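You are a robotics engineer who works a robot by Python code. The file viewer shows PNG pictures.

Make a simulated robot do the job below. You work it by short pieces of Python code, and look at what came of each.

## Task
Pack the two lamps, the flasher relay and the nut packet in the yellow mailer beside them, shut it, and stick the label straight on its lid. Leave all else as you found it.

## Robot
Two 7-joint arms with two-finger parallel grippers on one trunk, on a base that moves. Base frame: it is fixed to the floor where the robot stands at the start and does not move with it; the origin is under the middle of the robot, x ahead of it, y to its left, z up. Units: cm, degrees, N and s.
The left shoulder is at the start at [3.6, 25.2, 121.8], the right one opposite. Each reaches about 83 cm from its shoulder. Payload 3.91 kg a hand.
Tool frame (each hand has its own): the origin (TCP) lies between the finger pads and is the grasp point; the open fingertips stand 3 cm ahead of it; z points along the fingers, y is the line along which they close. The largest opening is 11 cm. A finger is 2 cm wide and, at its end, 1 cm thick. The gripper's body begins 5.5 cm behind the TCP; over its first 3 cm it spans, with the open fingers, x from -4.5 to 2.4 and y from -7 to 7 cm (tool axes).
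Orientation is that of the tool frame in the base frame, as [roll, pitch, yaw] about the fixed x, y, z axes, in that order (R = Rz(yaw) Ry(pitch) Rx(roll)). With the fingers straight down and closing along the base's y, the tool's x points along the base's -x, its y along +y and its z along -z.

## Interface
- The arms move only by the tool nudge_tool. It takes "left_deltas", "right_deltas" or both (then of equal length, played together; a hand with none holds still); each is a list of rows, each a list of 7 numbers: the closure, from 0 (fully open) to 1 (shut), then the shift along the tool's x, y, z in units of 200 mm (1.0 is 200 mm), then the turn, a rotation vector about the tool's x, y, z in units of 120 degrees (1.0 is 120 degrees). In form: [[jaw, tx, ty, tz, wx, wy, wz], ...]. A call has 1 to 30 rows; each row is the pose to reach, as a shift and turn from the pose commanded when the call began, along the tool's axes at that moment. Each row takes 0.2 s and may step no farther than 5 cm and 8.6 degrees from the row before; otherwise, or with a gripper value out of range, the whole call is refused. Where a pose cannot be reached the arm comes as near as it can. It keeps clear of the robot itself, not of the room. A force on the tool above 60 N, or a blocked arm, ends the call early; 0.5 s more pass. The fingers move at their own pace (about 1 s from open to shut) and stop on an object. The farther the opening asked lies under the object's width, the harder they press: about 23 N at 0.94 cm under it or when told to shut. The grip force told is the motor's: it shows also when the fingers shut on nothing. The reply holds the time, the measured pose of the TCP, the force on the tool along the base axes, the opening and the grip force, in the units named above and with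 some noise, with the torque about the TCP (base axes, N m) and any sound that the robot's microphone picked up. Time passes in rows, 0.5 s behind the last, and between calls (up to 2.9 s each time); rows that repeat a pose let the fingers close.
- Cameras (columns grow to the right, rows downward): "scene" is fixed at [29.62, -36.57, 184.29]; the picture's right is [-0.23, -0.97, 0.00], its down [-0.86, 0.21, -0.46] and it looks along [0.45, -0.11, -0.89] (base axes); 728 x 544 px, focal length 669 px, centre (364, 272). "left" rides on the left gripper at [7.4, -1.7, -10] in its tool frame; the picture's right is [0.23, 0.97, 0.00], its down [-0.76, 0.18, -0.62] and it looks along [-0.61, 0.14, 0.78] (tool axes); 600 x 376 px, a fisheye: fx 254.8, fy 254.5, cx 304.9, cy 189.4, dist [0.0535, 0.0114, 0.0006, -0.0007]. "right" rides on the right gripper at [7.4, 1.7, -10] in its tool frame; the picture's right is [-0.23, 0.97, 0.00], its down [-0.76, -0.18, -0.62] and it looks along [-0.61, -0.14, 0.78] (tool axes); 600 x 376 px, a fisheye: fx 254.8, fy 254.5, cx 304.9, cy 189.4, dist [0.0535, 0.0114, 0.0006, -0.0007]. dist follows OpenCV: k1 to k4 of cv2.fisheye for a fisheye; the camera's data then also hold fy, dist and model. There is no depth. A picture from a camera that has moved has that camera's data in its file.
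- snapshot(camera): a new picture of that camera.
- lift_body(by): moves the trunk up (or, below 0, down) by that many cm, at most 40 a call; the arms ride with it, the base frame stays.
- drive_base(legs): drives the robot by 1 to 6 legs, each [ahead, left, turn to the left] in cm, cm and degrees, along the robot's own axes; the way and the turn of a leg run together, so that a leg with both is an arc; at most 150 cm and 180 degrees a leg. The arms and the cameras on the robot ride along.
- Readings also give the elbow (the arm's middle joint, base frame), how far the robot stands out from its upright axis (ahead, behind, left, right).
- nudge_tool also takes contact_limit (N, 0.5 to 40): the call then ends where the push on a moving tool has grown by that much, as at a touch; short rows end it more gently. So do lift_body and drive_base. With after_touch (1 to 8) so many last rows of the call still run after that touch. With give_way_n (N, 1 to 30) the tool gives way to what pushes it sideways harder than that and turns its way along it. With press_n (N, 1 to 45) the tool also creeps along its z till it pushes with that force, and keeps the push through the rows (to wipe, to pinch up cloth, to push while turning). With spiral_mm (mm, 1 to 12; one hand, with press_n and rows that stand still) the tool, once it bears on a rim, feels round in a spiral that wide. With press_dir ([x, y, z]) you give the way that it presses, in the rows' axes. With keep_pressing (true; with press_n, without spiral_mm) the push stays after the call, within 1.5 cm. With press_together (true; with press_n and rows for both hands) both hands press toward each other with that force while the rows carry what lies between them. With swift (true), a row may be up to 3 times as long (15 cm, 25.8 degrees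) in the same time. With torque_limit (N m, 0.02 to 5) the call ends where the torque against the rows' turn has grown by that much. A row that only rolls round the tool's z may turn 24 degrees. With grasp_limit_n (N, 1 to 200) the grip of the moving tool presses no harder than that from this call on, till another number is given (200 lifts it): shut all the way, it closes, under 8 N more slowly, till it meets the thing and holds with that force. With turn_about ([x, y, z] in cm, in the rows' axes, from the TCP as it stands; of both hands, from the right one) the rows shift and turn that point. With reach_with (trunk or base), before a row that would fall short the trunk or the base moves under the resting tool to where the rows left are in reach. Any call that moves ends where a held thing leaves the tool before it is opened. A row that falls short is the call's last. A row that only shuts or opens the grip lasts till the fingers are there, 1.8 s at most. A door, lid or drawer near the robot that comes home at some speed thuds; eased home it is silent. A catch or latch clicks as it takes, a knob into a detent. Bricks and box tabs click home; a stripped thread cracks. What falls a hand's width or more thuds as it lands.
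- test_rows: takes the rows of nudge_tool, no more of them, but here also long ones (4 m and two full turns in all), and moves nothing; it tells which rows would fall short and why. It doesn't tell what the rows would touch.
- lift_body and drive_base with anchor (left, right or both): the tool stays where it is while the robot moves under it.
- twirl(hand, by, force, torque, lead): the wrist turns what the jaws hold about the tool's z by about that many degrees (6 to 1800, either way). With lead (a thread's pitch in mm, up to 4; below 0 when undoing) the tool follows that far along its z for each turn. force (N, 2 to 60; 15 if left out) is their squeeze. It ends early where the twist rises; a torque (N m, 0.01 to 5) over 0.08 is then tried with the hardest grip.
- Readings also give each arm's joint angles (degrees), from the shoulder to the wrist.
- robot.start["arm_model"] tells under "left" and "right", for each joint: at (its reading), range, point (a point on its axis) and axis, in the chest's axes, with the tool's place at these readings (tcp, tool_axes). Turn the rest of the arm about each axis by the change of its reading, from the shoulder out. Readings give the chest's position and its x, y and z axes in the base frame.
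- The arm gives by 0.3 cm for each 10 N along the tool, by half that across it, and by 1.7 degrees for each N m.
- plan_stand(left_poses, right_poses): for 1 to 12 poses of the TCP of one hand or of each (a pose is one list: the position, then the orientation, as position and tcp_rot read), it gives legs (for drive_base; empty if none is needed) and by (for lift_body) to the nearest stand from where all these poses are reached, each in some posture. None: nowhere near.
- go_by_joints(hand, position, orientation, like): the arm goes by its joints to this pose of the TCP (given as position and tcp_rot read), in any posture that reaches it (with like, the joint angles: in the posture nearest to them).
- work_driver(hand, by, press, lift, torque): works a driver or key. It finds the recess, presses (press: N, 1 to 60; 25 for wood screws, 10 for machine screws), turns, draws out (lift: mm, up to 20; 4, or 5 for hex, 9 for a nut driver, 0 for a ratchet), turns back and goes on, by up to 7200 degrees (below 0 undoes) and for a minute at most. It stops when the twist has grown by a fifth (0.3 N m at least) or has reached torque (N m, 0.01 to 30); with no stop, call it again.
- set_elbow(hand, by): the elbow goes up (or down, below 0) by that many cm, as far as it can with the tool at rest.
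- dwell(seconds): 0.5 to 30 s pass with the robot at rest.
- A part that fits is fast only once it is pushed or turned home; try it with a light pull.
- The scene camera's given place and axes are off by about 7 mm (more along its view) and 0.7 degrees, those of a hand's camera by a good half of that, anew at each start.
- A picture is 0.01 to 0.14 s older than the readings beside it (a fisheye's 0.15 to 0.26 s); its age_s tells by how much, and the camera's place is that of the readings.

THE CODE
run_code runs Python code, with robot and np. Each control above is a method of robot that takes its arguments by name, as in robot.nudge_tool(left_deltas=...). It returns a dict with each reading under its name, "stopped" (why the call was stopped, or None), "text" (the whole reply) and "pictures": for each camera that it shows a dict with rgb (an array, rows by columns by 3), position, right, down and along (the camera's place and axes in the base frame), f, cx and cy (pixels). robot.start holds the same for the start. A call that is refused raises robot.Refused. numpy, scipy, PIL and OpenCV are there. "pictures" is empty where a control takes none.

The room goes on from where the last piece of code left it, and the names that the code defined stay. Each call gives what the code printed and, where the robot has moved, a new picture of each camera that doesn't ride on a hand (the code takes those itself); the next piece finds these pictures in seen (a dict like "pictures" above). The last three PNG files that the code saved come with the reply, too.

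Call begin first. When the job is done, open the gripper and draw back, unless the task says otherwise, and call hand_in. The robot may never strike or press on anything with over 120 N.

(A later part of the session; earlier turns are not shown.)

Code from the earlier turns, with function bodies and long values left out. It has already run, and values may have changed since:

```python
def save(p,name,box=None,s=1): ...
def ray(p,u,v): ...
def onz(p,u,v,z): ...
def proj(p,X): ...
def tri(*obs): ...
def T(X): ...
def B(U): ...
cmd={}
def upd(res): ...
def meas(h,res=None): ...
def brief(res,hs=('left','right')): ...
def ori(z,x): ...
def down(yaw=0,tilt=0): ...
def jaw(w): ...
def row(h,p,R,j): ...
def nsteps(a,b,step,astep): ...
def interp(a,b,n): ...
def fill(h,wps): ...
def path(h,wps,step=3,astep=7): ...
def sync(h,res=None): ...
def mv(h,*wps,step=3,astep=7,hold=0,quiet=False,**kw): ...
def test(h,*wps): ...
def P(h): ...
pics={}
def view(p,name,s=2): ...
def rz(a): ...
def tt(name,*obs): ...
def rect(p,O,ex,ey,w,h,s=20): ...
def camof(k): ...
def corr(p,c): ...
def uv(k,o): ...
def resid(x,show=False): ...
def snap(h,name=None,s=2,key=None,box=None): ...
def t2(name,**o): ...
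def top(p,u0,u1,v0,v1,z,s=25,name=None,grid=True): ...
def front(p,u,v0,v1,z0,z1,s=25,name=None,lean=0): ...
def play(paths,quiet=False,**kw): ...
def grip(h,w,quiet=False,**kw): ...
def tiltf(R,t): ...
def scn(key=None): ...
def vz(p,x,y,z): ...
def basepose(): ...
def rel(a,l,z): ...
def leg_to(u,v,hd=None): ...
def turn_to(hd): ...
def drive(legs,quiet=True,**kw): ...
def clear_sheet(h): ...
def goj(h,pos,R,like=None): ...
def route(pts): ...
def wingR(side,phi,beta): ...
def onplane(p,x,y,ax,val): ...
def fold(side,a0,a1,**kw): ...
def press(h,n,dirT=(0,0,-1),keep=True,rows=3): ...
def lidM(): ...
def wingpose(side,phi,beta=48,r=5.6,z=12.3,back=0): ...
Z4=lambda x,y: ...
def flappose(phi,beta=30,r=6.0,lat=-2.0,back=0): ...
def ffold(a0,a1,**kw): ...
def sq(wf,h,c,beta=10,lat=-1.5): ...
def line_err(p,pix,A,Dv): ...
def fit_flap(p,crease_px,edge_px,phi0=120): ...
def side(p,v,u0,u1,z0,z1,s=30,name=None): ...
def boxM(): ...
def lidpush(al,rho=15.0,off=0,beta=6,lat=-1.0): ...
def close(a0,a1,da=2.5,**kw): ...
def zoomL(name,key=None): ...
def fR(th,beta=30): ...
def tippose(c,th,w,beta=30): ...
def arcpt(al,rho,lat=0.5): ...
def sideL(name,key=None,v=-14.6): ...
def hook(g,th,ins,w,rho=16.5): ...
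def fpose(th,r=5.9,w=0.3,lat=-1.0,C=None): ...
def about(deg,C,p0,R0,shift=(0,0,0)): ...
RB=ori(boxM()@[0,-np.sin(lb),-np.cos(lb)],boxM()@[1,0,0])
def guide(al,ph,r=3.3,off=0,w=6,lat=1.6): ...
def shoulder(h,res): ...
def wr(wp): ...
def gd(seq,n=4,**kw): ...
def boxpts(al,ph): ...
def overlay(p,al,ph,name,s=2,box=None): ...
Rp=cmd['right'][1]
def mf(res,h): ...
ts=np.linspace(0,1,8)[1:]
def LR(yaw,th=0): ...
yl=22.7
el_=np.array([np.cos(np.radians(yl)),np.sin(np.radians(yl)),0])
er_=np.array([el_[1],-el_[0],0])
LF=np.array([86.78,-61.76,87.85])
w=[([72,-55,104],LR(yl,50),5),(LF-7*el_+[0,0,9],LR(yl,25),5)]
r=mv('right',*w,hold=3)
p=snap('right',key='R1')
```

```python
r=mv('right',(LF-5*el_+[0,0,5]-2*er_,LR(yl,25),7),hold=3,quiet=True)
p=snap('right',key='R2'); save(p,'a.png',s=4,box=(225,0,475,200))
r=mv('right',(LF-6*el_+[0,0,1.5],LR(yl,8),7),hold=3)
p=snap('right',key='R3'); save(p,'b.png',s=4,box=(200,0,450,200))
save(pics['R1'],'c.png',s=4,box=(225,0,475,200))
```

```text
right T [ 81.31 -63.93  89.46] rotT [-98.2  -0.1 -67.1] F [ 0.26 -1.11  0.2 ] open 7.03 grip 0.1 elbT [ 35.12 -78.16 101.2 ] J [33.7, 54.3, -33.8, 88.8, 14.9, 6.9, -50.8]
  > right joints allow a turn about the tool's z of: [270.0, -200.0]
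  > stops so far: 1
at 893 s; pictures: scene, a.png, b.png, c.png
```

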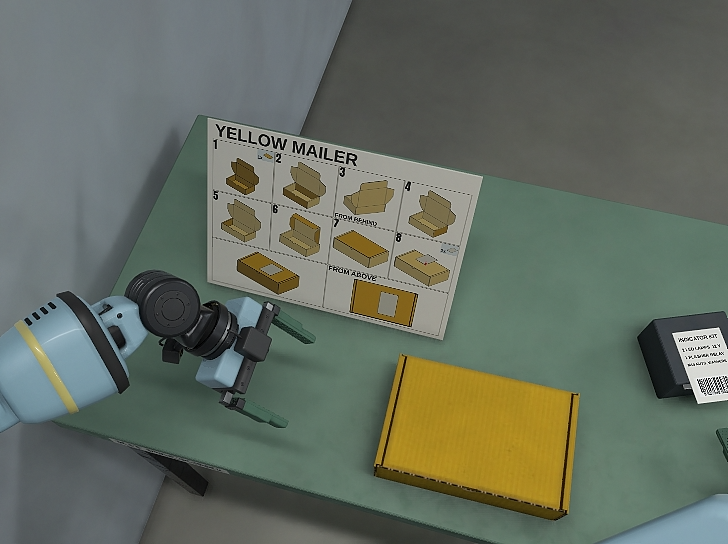

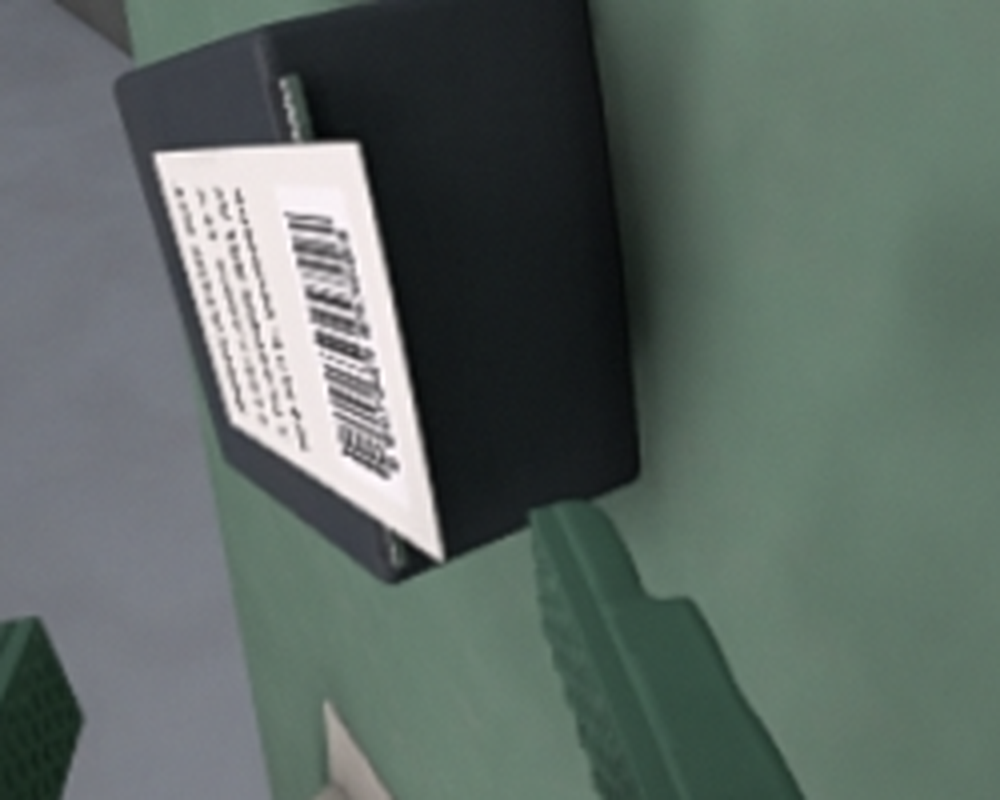

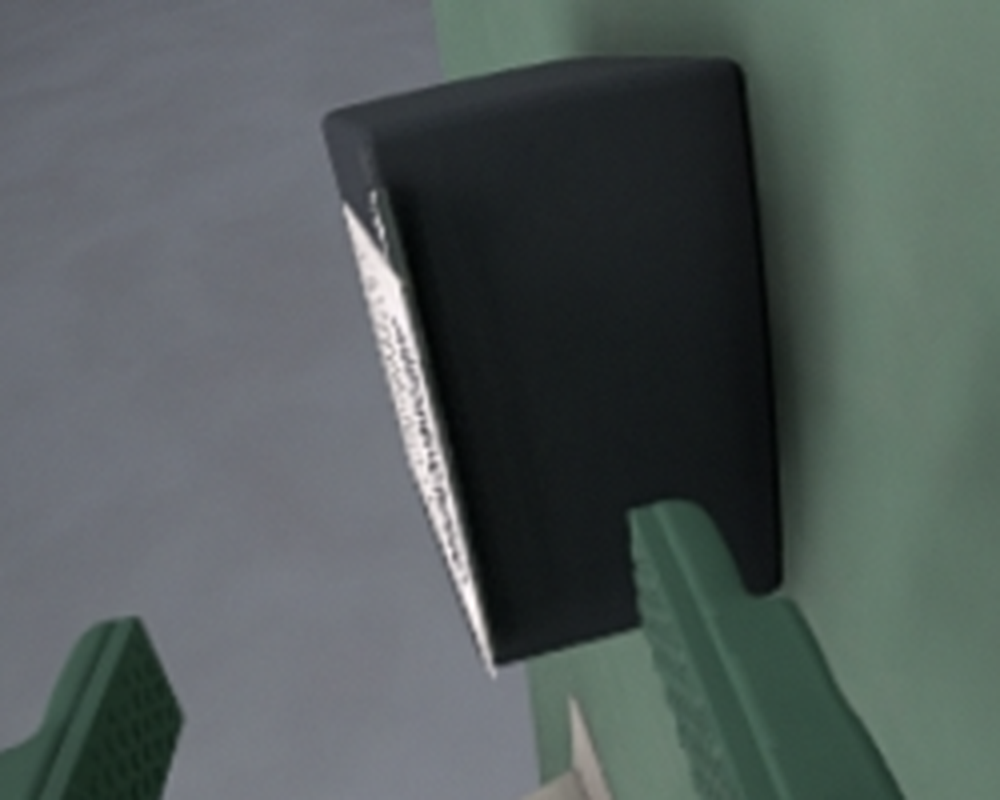

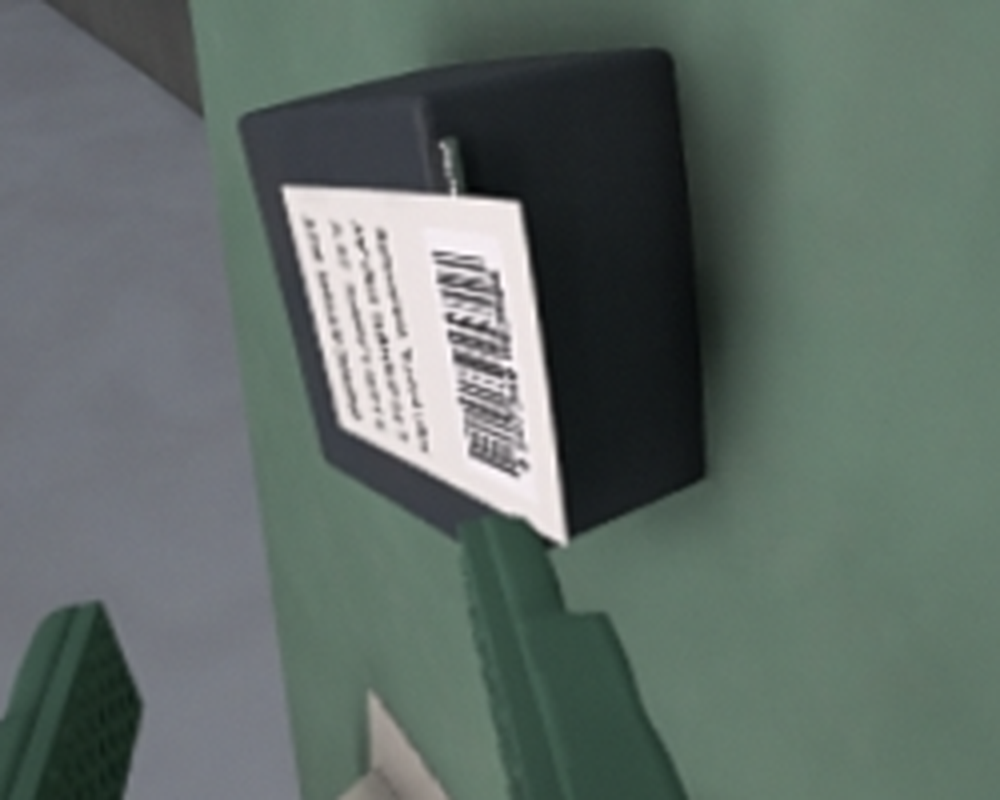

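```python
def c4(x,y,x0): return (2*(x0+x/4),2*y/4)
o=lambda a,b,c=None: dict(R1=c4(*a,225),R2=c4(*b,225),**({'R3':c4(*c,200)} if c else {}))
FR=t2('FR',**o((521,202),(359,142),(403,285)))
FL=t2('FL',**o((568,546),(444,562),(496,678)))
BR=t2('BR',**o((282,185),(154,153),(343,203)))
BL=t2('BL',**o((341,426),(232,422)))
bar=t2('barR',**o((450,138),(291,75),(379,188)))
t2('baseR',**o((670,50),(585,-8),(740,62)))
t2('baseL',**o((705,477),(638,480),(782,588)))
for k,(x0,pts) in {'R1':(225,[(521,202),(568,546),(282,185),(341,426)]),'R2':(225,[(359,142),(444,562),(154,153),(232,422)])}.items():
    print(k,[T(onz(pics[k],x0+x/4,y/4,87.85))[:2] for x,y in pts])
print('bar along',(bar-LF)@el_)
p=scn('s1'); top(p,82,102,-66,-48,87.85,s=40,name='a.png')
top(pics['R1'],82,102,-70,-48,87.85,s=40,name='b.png')
```

```text
FR [ 88.38 -65.35  87.52] [0.02 0.02 0.01]
FL [ 85.45 -58.29  87.53] [0.03 0.01 0.02]
BR [ 98.96 -60.97  87.58] [0.04 0.04 0.04]
BL [ 96.44 -53.57  87.43] [0. 0.]
barR [ 91.13 -65.52  87.31] [0.03 0.03 0.02]
baseR [ 92.59 -65.71  79.85] [0.11 0.25 0.15]
baseL [ 87.97 -54.87  79.97] [0.05 0.05 0.  ]
R1 [array([ 88.  , -65.62]), array([ 85.16, -58.76]), array([ 98.44, -61.31]), array([ 95.63, -54.36])]
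R2 [array([ 87.75, -65.71]), array([ 84.98, -58.92]), array([ 97.93, -61.48]), array([ 95.22, -54.66])]
bar along 2.563449396350952
at 893 s; pictures: a.png, b.png
```

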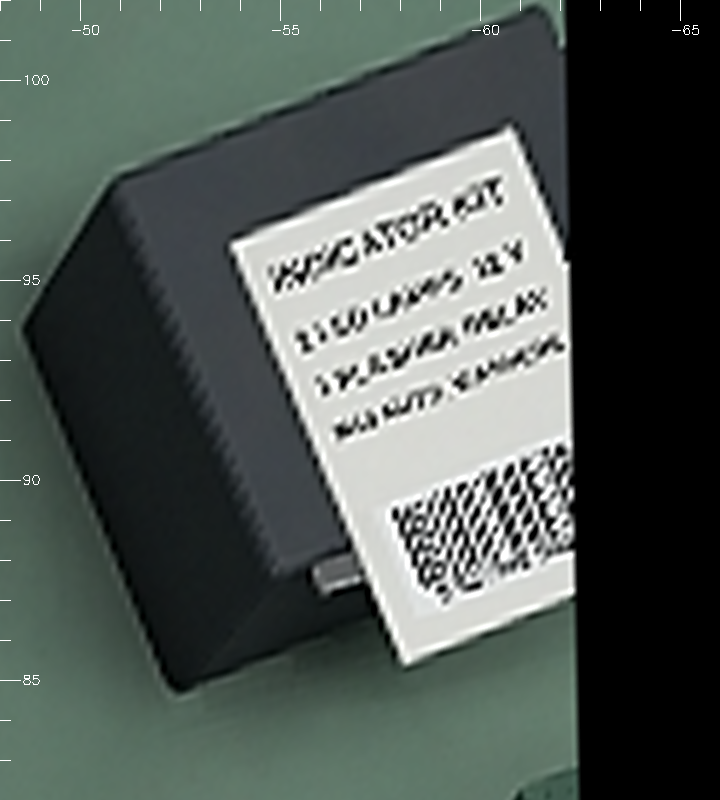

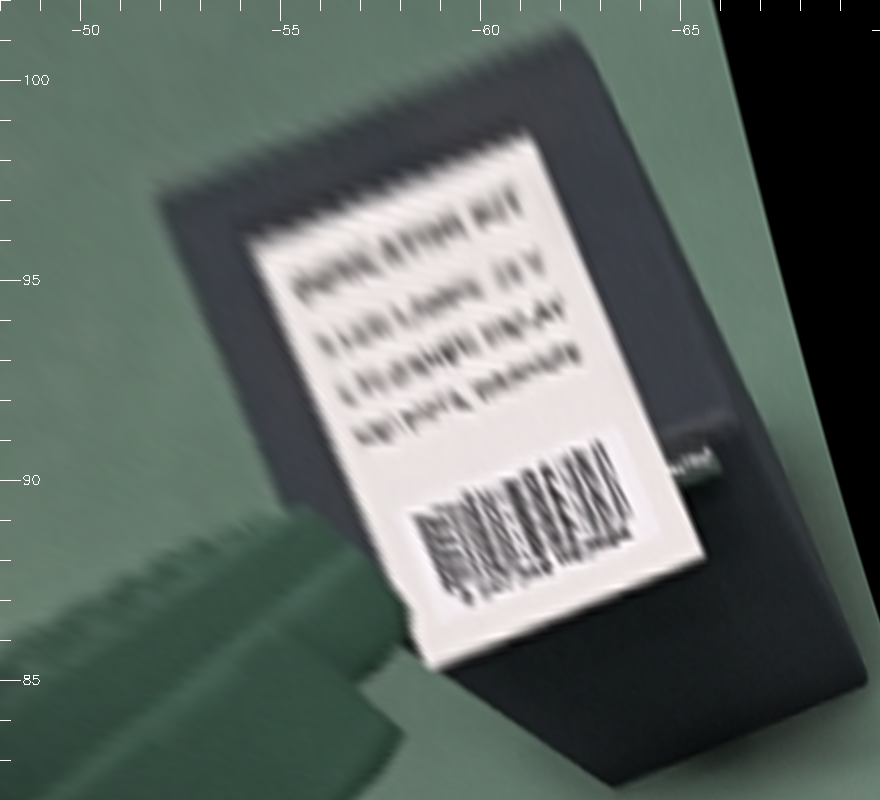

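```python
yl=22.5; el_=np.array([np.cos(np.radians(yl)),np.sin(np.radians(yl)),0]); er_=np.array([el_[1],-el_[0],0])
LF=(FR+FL)/2; print(LF)
RL=LR(yl,4); zt=T(RL[:,2])
G=LF+0.85*el_-2.15*zt; print(G)
r=mv('right',(G-4*el_,RL,3),step=0.6,hold=2,contact_limit=4)
r=mv('right',(G,RL,3),step=0.6,hold=3,contact_limit=2.5)
p=snap('right',key='R4'); save(p,'a.png',s=4,box=(200,50,450,250))
p=scn('s1'); save(p,'b.png',box=(600,280,728,480),s=4)
```

```text
[ 86.91 -61.82  87.53]
[ 85.72 -62.32  87.68]
right T [ 81.92 -63.82  87.88] rotT [-94.   -0.1 -67.4] F [-0.5  0.3 -0.9] open 3.0 grip 0.1 elbT [ 35.77 -76.07  98.78] J [32.6, 48.9, -31.1, 82.8, 13.2, 13.3, -53.7]
  > right joints allow a turn about the tool's z of: [270.0, -180.0]
  > stops so far: 1
right T [ 85.87 -62.43  87.73] rotT [-94.   -0.1 -67.4] F [ 0.97  0.3  -0.4 ] open 3.0 grip 0.0 elbT [ 39.48 -74.38  98.74] J [41.6, 45.1, -37.4, 75.1, 11.3, 13.7, -51.6]
  > right joints allow a turn about the tool's z of: [260.0, -180.0]
  > stops so far: 1
at 897 s; pictures: scene, a.png, b.png
```

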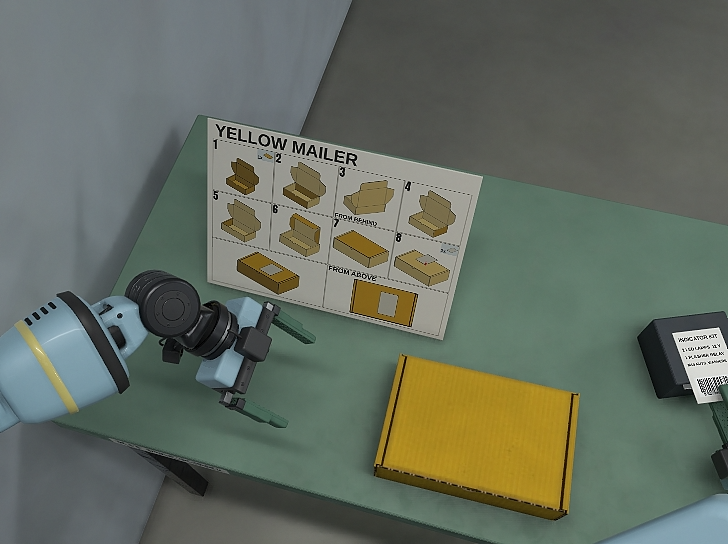

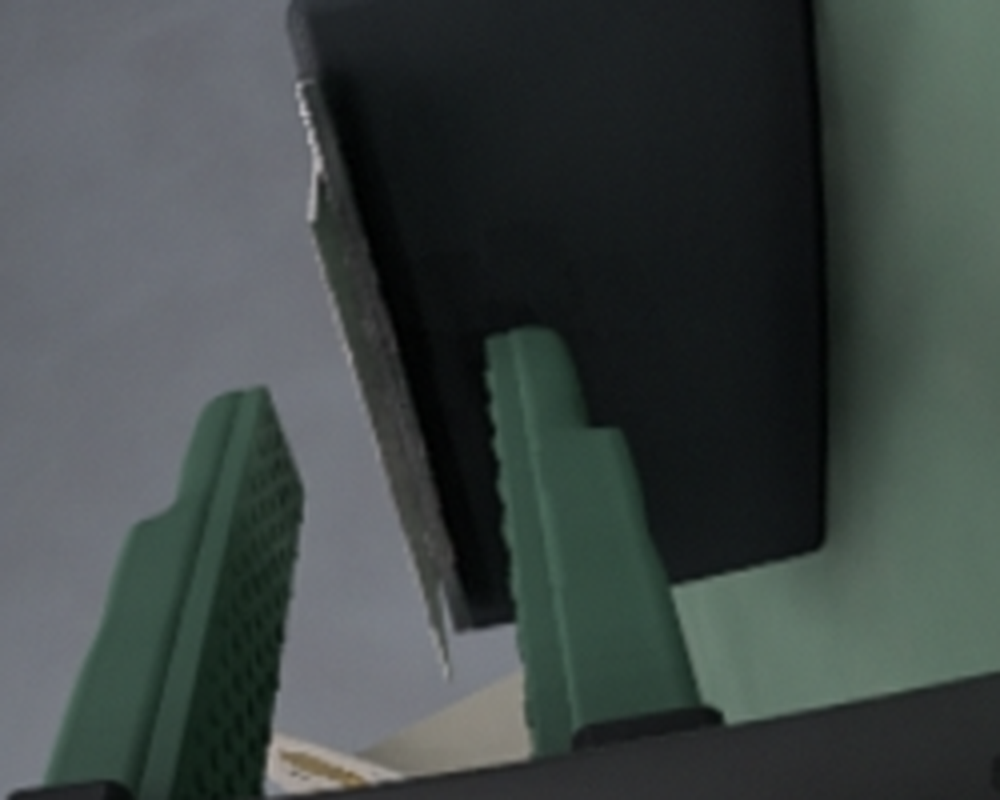

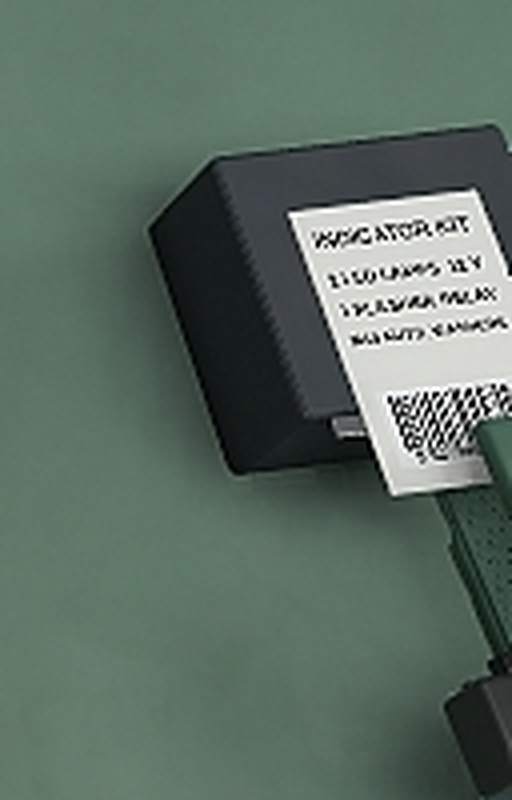

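```python
r=grip('right',1.0)
p=snap('right',key='R5'); save(p,'a.png',s=4,box=(200,50,450,250))
r=grip('right',0.0); d=upd(robot.dwell(seconds=1)); print(mf(d,'right'), d['right_opening'], d['right_grip_force'], T(meas('right')[0]))
p=snap('right',key='R6'); save(p,'b.png',s=4,box=(200,50,450,250))
p=scn('s1'); save(p,'c.png',box=(600,280,728,480),s=4)
```

```text
right T [ 85.75 -62.35  87.7 ] rotT [-93.9  -0.1 -67.8] F [ 0.63 -0.11  0.  ] open 1.05 grip 0.0 elbT [ 39.54 -74.    98.21] J [41.0, 44.8, -36.6, 75.5, 11.3, 13.1, -52.0]
  > right joints allow a turn about the tool's z of: [260.0, -180.0]
  > stops so far: 1
right T [ 85.75 -62.34  87.74] rotT [-93.8   0.1 -67.7] F [-1.14  0.63  1.5 ] open 0.09 grip 6.4 elbT [ 39.54 -74.    98.21] J [41.0, 44.7, -36.4, 75.4, 11.3, 13.3, -52.1]
  > right joints allow a turn about the tool's z of: [260.0, -180.0]
  > stops so far: 1
[0.31 0.09 2.03] 0.09 6.4 [ 85.78 -62.38  87.69]
at 899 s; pictures: scene, a.png, b.png, c.png
```

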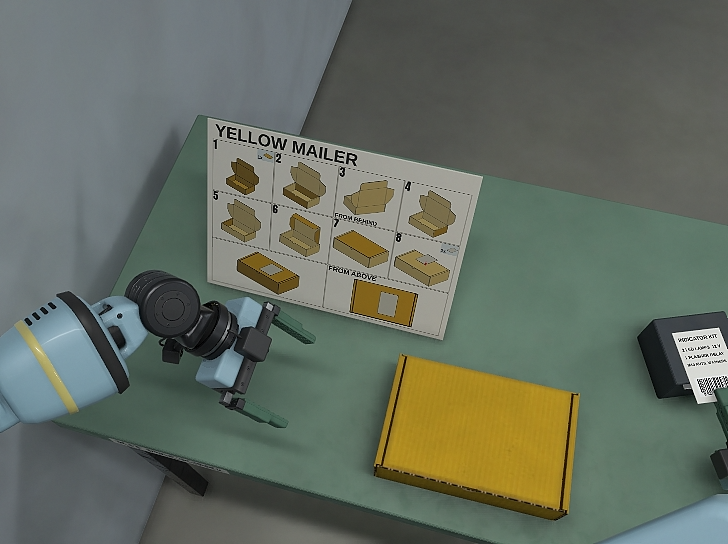

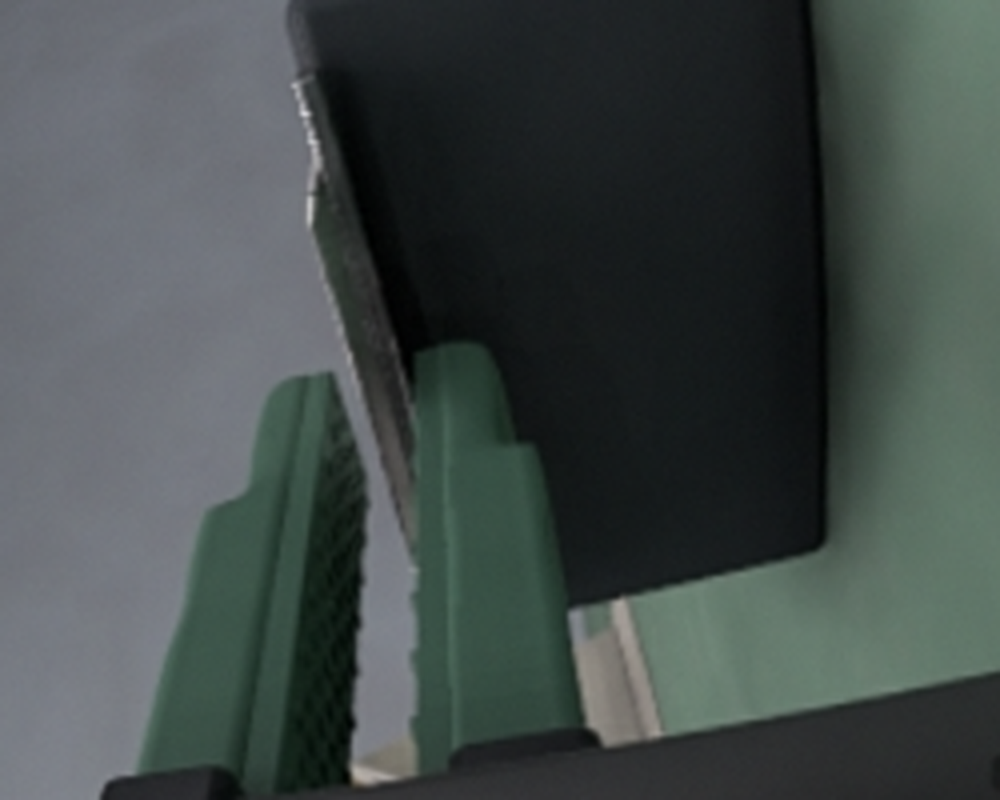

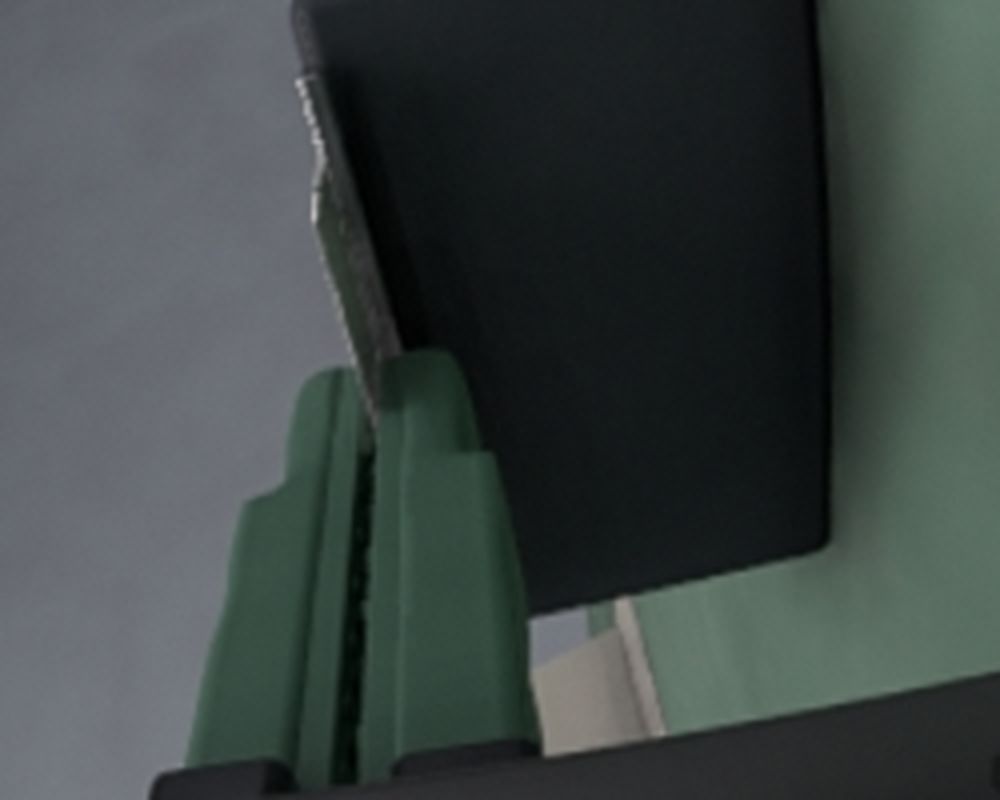

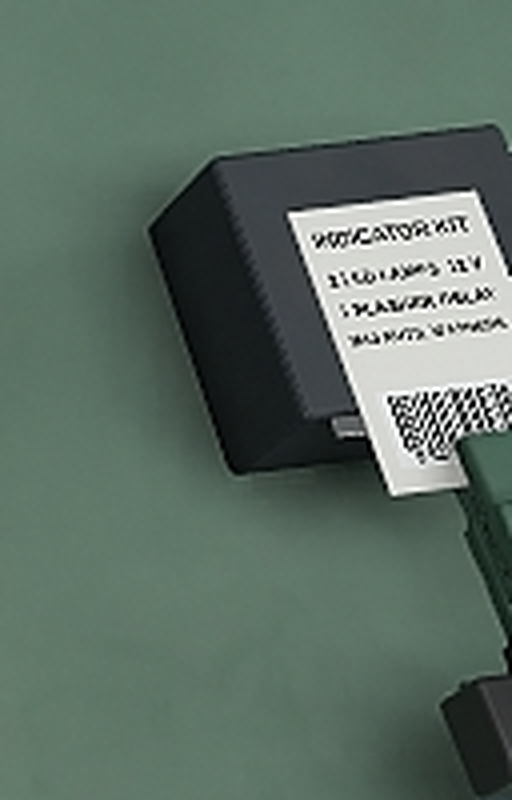

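```python
r=grip('right',0.0,grasp_limit_n=200); d=upd(robot.dwell(seconds=0.6)); print(mf(d,'right'), d['right_opening'], d['right_grip_force'])
for dz in [0.2,0.4,0.7,1.0]:
    r=mv('right',(G+[0,0,dz],RL,0),hold=1,quiet=True); d=upd(robot.dwell(seconds=0.6))
    print(dz,mf(d,'right'),d['right_wrist_torque'], d['right_opening'], d['right_grip_force'], T(meas('right')[0]),r['stopped'])
    if np.linalg.norm(mf(d,'right'))>7: break
p=snap('right',key='R6'); save(p,'b.png',s=4,box=(200,20,450,220))
p=scn('s1'); save(p,'c.png',box=(600,280,728,480),s=4)
```

```text
right T [ 85.78 -62.38  87.69] rotT [-93.8   0.1 -67.7] F [ 0.05 -0.09  2.2 ] open 0.09 grip 5.9 elbT [ 39.15 -74.29  98.16] J [40.9, 44.6, -36.4, 75.4, 11.3, 13.4, -52.2]
  > right joints allow a turn about the tool's z of: [260.0, -180.0]
  > stops so far: 1
[0.39 0.2  2.23] 0.09 6.3
0.2 [-0.09 -0.33  0.57] [0.01, -0.12, -0.04] 0.04 5.4 [ 85.73 -62.32  87.93] None
0.4 [ 0.19 -0.01  1.2 ] [-0.02, -0.05, 0.01] 0.03 5.4 [ 85.97 -62.15  88.19] None
0.7 [ 0.1  -0.35  0.05] [0.02, -0.02, -0.01] 0.03 4.7 [ 85.65 -62.56  88.39] None
1.0 [-0.39 -0.06  0.08] [-0.01, 0.01, 0.02] 0.03 4.9 [ 85.73 -62.1   88.58] None
at 906 s; pictures: scene, b.png, c.png
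```

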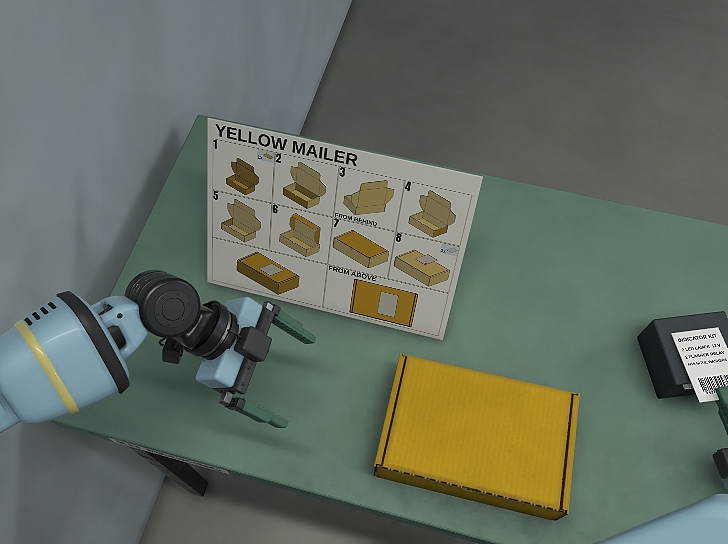

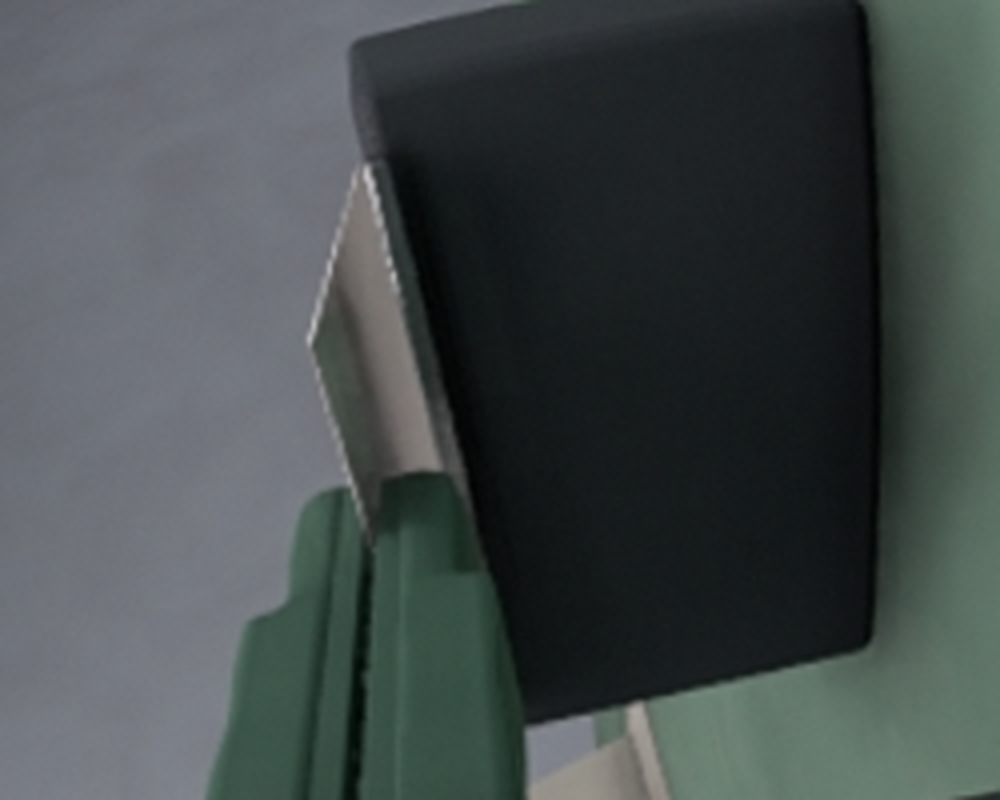

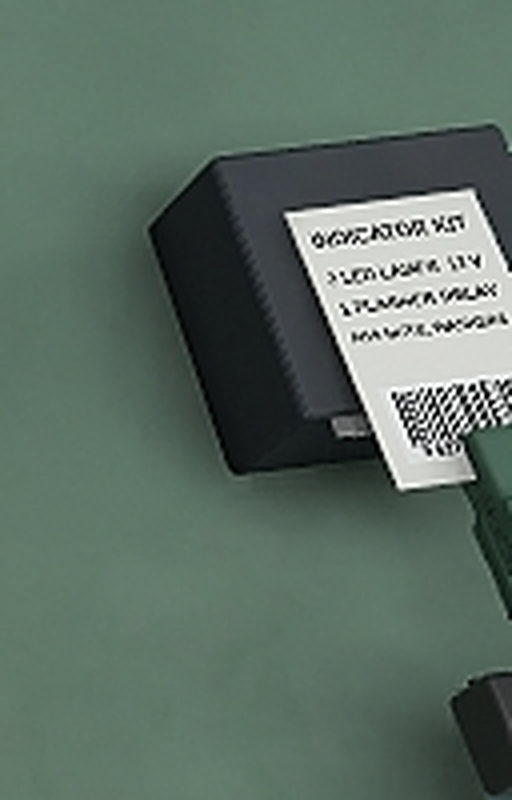

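```python
print(jaw(0),jaw(1),jaw(11),cmd['right'][2],cmd['left'][2])
print(r['text'])
```

```text
1.0 0.9090909090909091 0.0 1.0 0.0
t: 904.9
left_position: [61.57, -33.49, 101.18]
left_tcp_rot: [-179.9, 42.2, 61.3]
left_contact_force: [-0.4, -0.6, -0.5]
left_wrist_torque: [-0.02, 0.01, 0.0]
left_opening: 10.95
left_grip_force: 0.0
left_joint angles: [113.3, 66.5, -104.7, 101.5, 129.7, -59.1, -70.3]
left_elbow: [51.66, 3.51, 121.18]
right_position: [45.53, -95.57, 88.57]
right_tcp_rot: [-93.8, 0.1, -95.9]
right_contact_force: [-0.1, 0.2, -0.4]
right_wrist_torque: [-0.03, -0.01, -0.02]
right_opening: 0.03
right_grip_force: 5.3
right_joint angles: [41.1, 45.9, -36.6, 77.3, 11.4, 12.4, -51.3]
right_elbow: [-1.45, -84.43, 98.68]
right joints allow a turn about the tool's z of: [270.0, -180.0]
trunk travel left (down, up): [-46.1, 5.3]
robot x, y, heading: [7.88, -34.83, -28.5]
stands out: [65.4, 28.0, 61.7, 55.6]
chest position: [9.71, -35.88, 121.23]
chest axes: [[0.8313, -0.4532, -0.322], [0.4786, 0.878, 0.0], [0.2827, -0.1541, 0.9468]]
stops so far: 1
at 906 s; pictures: none, as the robot has not moved
```

```python
r=mv('right',(G+[0,0,3.5],RL,0),step=0.6,hold=2,contact_limit=3)
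p=scn('s1'); save(p,'c.png',box=(600,280,728,480),s=4)
BY=1.58
eb=np.array([np.cos(np.radians(BY)),np.sin(np.radians(BY)),0]); ebr=np.array([eb[1],-eb[0],0])
LC=np.array([73.3,-27.55,87.8])+1.9*ebr
def lab(th,h,dy=0,du=0,dv=0):
    R=LR(BY+dy,th); far=LC+5.7*eb+[du,dv,h]
    return far-12.7*T(R[:,2]),R,0
print(lab(9,0)[0])
w=[(G-4*el_+[0,0,8],RL,0),([72,-48,97],LR(12,4),0),lab(4,5)]
test('right',*w,lab(9,0))
```

```text
right T [ 85.62 -62.37  91.28] rotT [-94.3   0.2 -67.3] F [-0.41  0.34 -0.6 ] open 0.03 grip 4.5 elbT [ 39.05 -76.31 100.31] J [41.8, 49.2, -37.0, 82.2, 12.2, 8.5, -49.2]
  > right joints allow a turn about the tool's z of: [270.0, -190.0]
  > stops so far: 1
[ 66.51 -29.64  89.79]
every row is in reach
at 907 s; pictures: scene, c.png
```

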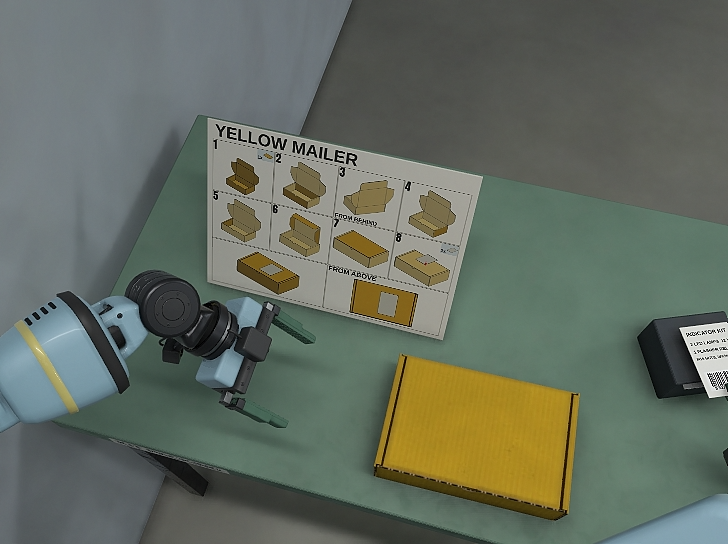

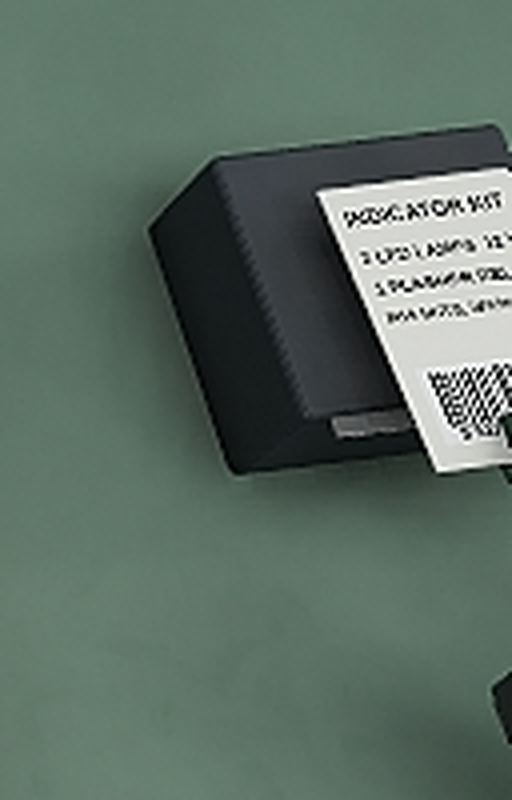

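```python
w=[(G-4*el_+[0,0,8],RL,0),([68,-48,98],LR(12,4),0),lab(4,7),lab(9,3)]
r=mv('right',*w,step=1.5,astep=3,hold=3)
sideL('b.png',key='L1',v=-25.7)
p=scn('s2'); top(p,60,86,-45,-9,91.5,s=30,name='a.png')
p=snap('right',key='R7'); save(p,'c.png',s=2)
```

```text
right T [ 66.6 -29.6  92.6] rotT [-98.7   0.1 -88.6] F [0.25 0.59 0.  ] open 0.03 grip 4.6 elbT [ 26.36 -50.57  87.13] J [12.7, 0.8, -44.5, 116.2, -62.0, -50.7, -36.9]
  > right joints allow a turn about the tool's z of: [0.0, -230.0]
  > stops so far: 1
at 916 s; pictures: scene, b.png, a.png, c.png
```

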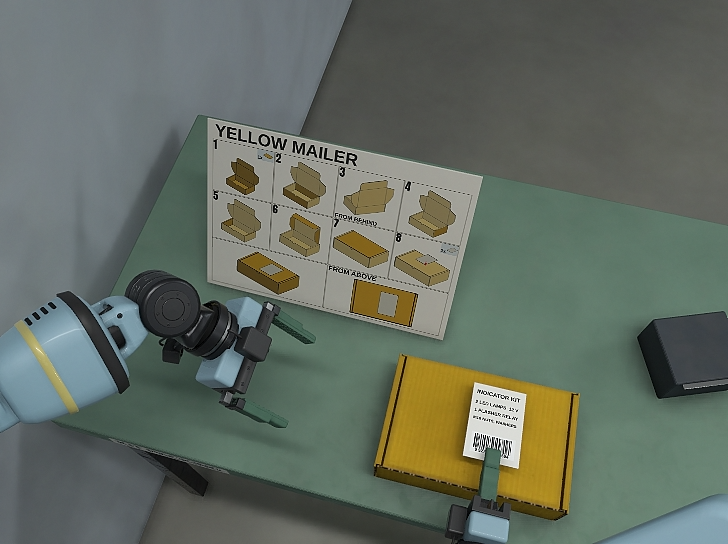

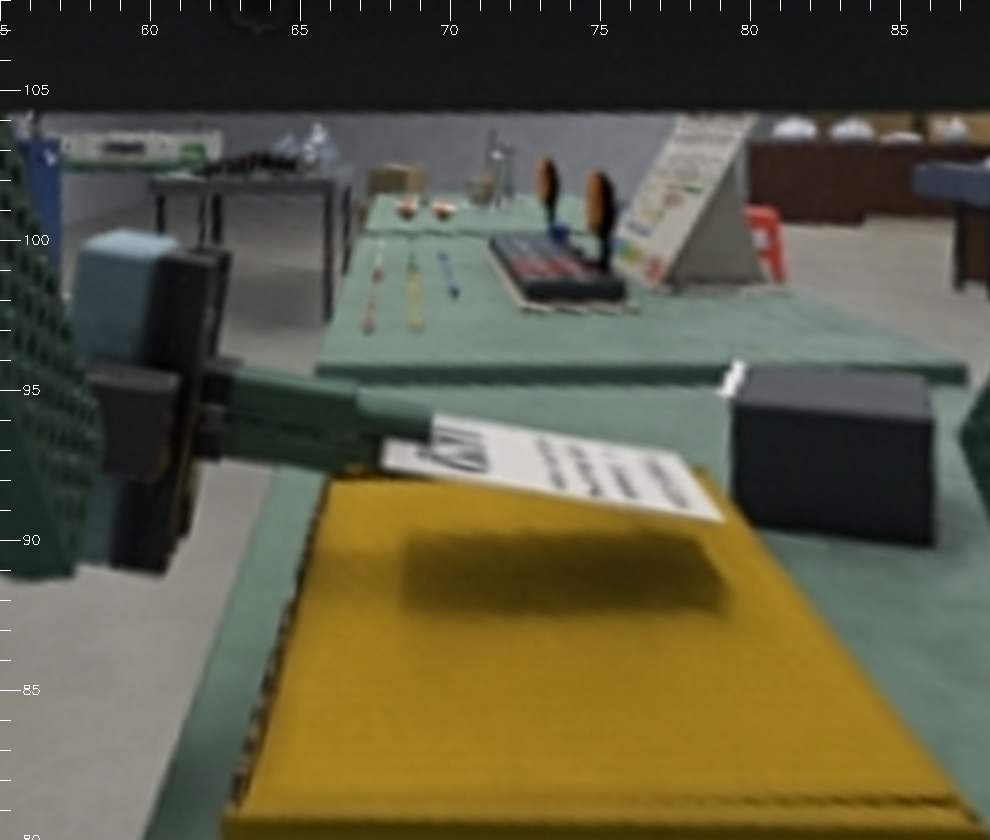

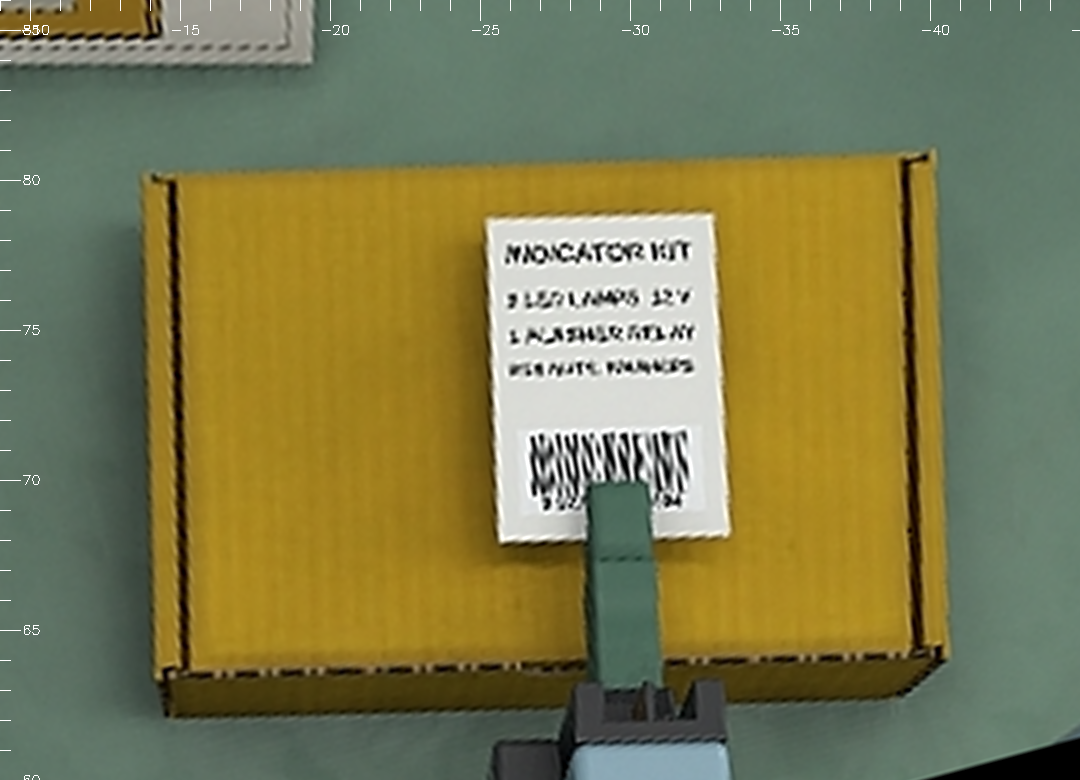

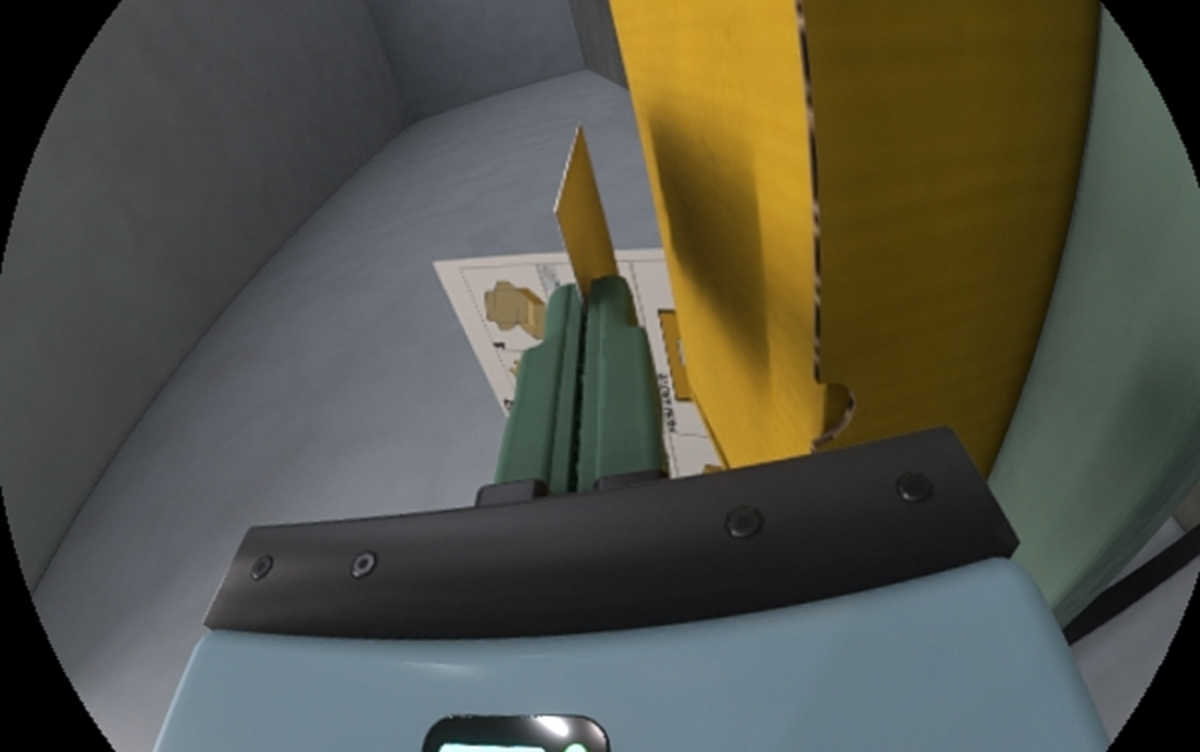

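```python
from scipy.ndimage import map_coordinates, gaussian_filter1d
r=upd(robot.set_elbow(hand='right',by=7)); sync('right'); brief(r,['right'])
r=mv('right',lab(9,2.0),step=0.5,hold=3)
def edge(p,a,b,n,half=0.7,ch=2,sign=1,N=25):
    """a,b: 3D ends (table frame); n: in-plane direction across; returns fitted ends"""
    a=np.array(a,float);b=np.array(b,float);n=np.array(n,float)
    im=p['rgb'][:,:,ch].astype(float); ss=np.linspace(-half,half,57); ts=np.linspace(0.08,0.92,N); offs=[]
    for t in ts:
        q=np.array([proj(p,B(a+(b-a)*t+n*s))[:2] for s in ss])
        pr=map_coordinates(im,[q[:,1],q[:,0]],order=3,mode='nearest')
        g=np.maximum(sign*np.gradient(gaussian_filter1d(pr,1.5)),0); g=np.where(g>0.4*g.max(),g,0)
        offs.append((g*ss).sum()/max(g.sum(),1e-6))
    offs=np.array(offs); m=np.ones(N,bool)
    for _ in range(3):
        c=np.polyfit(ts[m],offs[m],1); e=offs-np.polyval(c,ts); m=np.abs(e)<max(2*e[m].std(),0.02)
    return a+n*c[1],b+n*(c[0]+c[1]),e[m].std()
def yawof(a,b): return np.degrees(np.arctan2(b[1]-a[1],b[0]-a[0]))
def labmeas(p,far,zt,xr):
    near=far-11.4*zt; out={}
    for nm,a,b,n in [('L',near-3.75*xr,far-3.75*xr,xr),('R',near+3.75*xr,far+3.75*xr,-xr),('far',far+3.75*xr,far-3.75*xr,-zt)]:
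        A,Bq,s=edge(p,a,b,n); out[nm]=(A,Bq); print(nm,A,Bq,'yaw %.2f'%((yawof(A,Bq)+45)%90-45),'sd %.3f'%s)
    return out
def lidmeas(p):
    for nm,a,b,n,ch,sg in [('back',[82.3,-39,87.9],[81.6,-15.5,87.9],[-1,0,0],0,1),('left',[64.5,-14.0,87.9],[81.5,-13.55,87.9],[0,-1,0],0,1),('right',[65,-41.4,87.9],[82.3,-41,87.9],[0,1,0],0,1)]:
        A,Bq,s=edge(p,a,b,n,ch=ch,sign=sg,half=0.5); print(nm,A,Bq,'yaw %.2f'%((yawof(A,Bq)+45)%90-45),'sd %.3f'%s)
p=scn('s2'); lidmeas(p)
pm,Rm=meas('right')[:2]; pc,Rc,_=lab(9,2.0)
o=labmeas(p,pc+12.7*T(Rc[:,2]),T(Rc[:,2]),T(Rc[:,0]))
sideL('b.png',key='L1',v=-25.7)
```

```text
right T [ 66.57 -29.63  92.62] rotT [-98.6   0.1 -88.6] F [ 0.38  0.55 -0.6 ] open 0.03 grip 5.2 elbT [ 46.47 -60.64  94.26] J [54.1, 20.3, -86.4, 116.3, -44.5, -90.5, -6.7]
  > stops so far: 1
right T [ 66.48 -29.66  91.7 ] rotT [-99.3  -0.2 -88.7] F [ 0.01 -0.22  0.2 ] open 0.03 grip 4.7 elbT [ 46.1 -60.8  94.1] J [53.5, 20.4, -86.4, 115.3, -44.6, -89.7, -6.1]
  > right joints allow a turn about the tool's z of: [200.0, -230.0]
  > stops so far: 1
back [ 82.23 -39.    87.9 ] [ 81.58 -15.5   87.9 ] yaw 1.58 sd 0.016
left [ 64.5  -14.04  87.9 ] [ 81.5 -13.6  87.9] yaw 1.48 sd 0.012
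right [ 65.   -41.47  87.9 ] [ 82.3  -40.98  87.9 ] yaw 1.65 sd 0.023
L [ 67.68 -25.57  91.58] [ 78.94 -25.28  89.8 ] yaw 1.47 sd 0.015
R [ 67.89 -33.2   91.58] [ 79.15 -32.93  89.8 ] yaw 1.40 sd 0.015
far [ 79.18 -33.04  89.8 ] [ 78.99 -25.54  89.79] yaw 1.43 sd 0.015
at 919 s; pictures: scene, b.png
```

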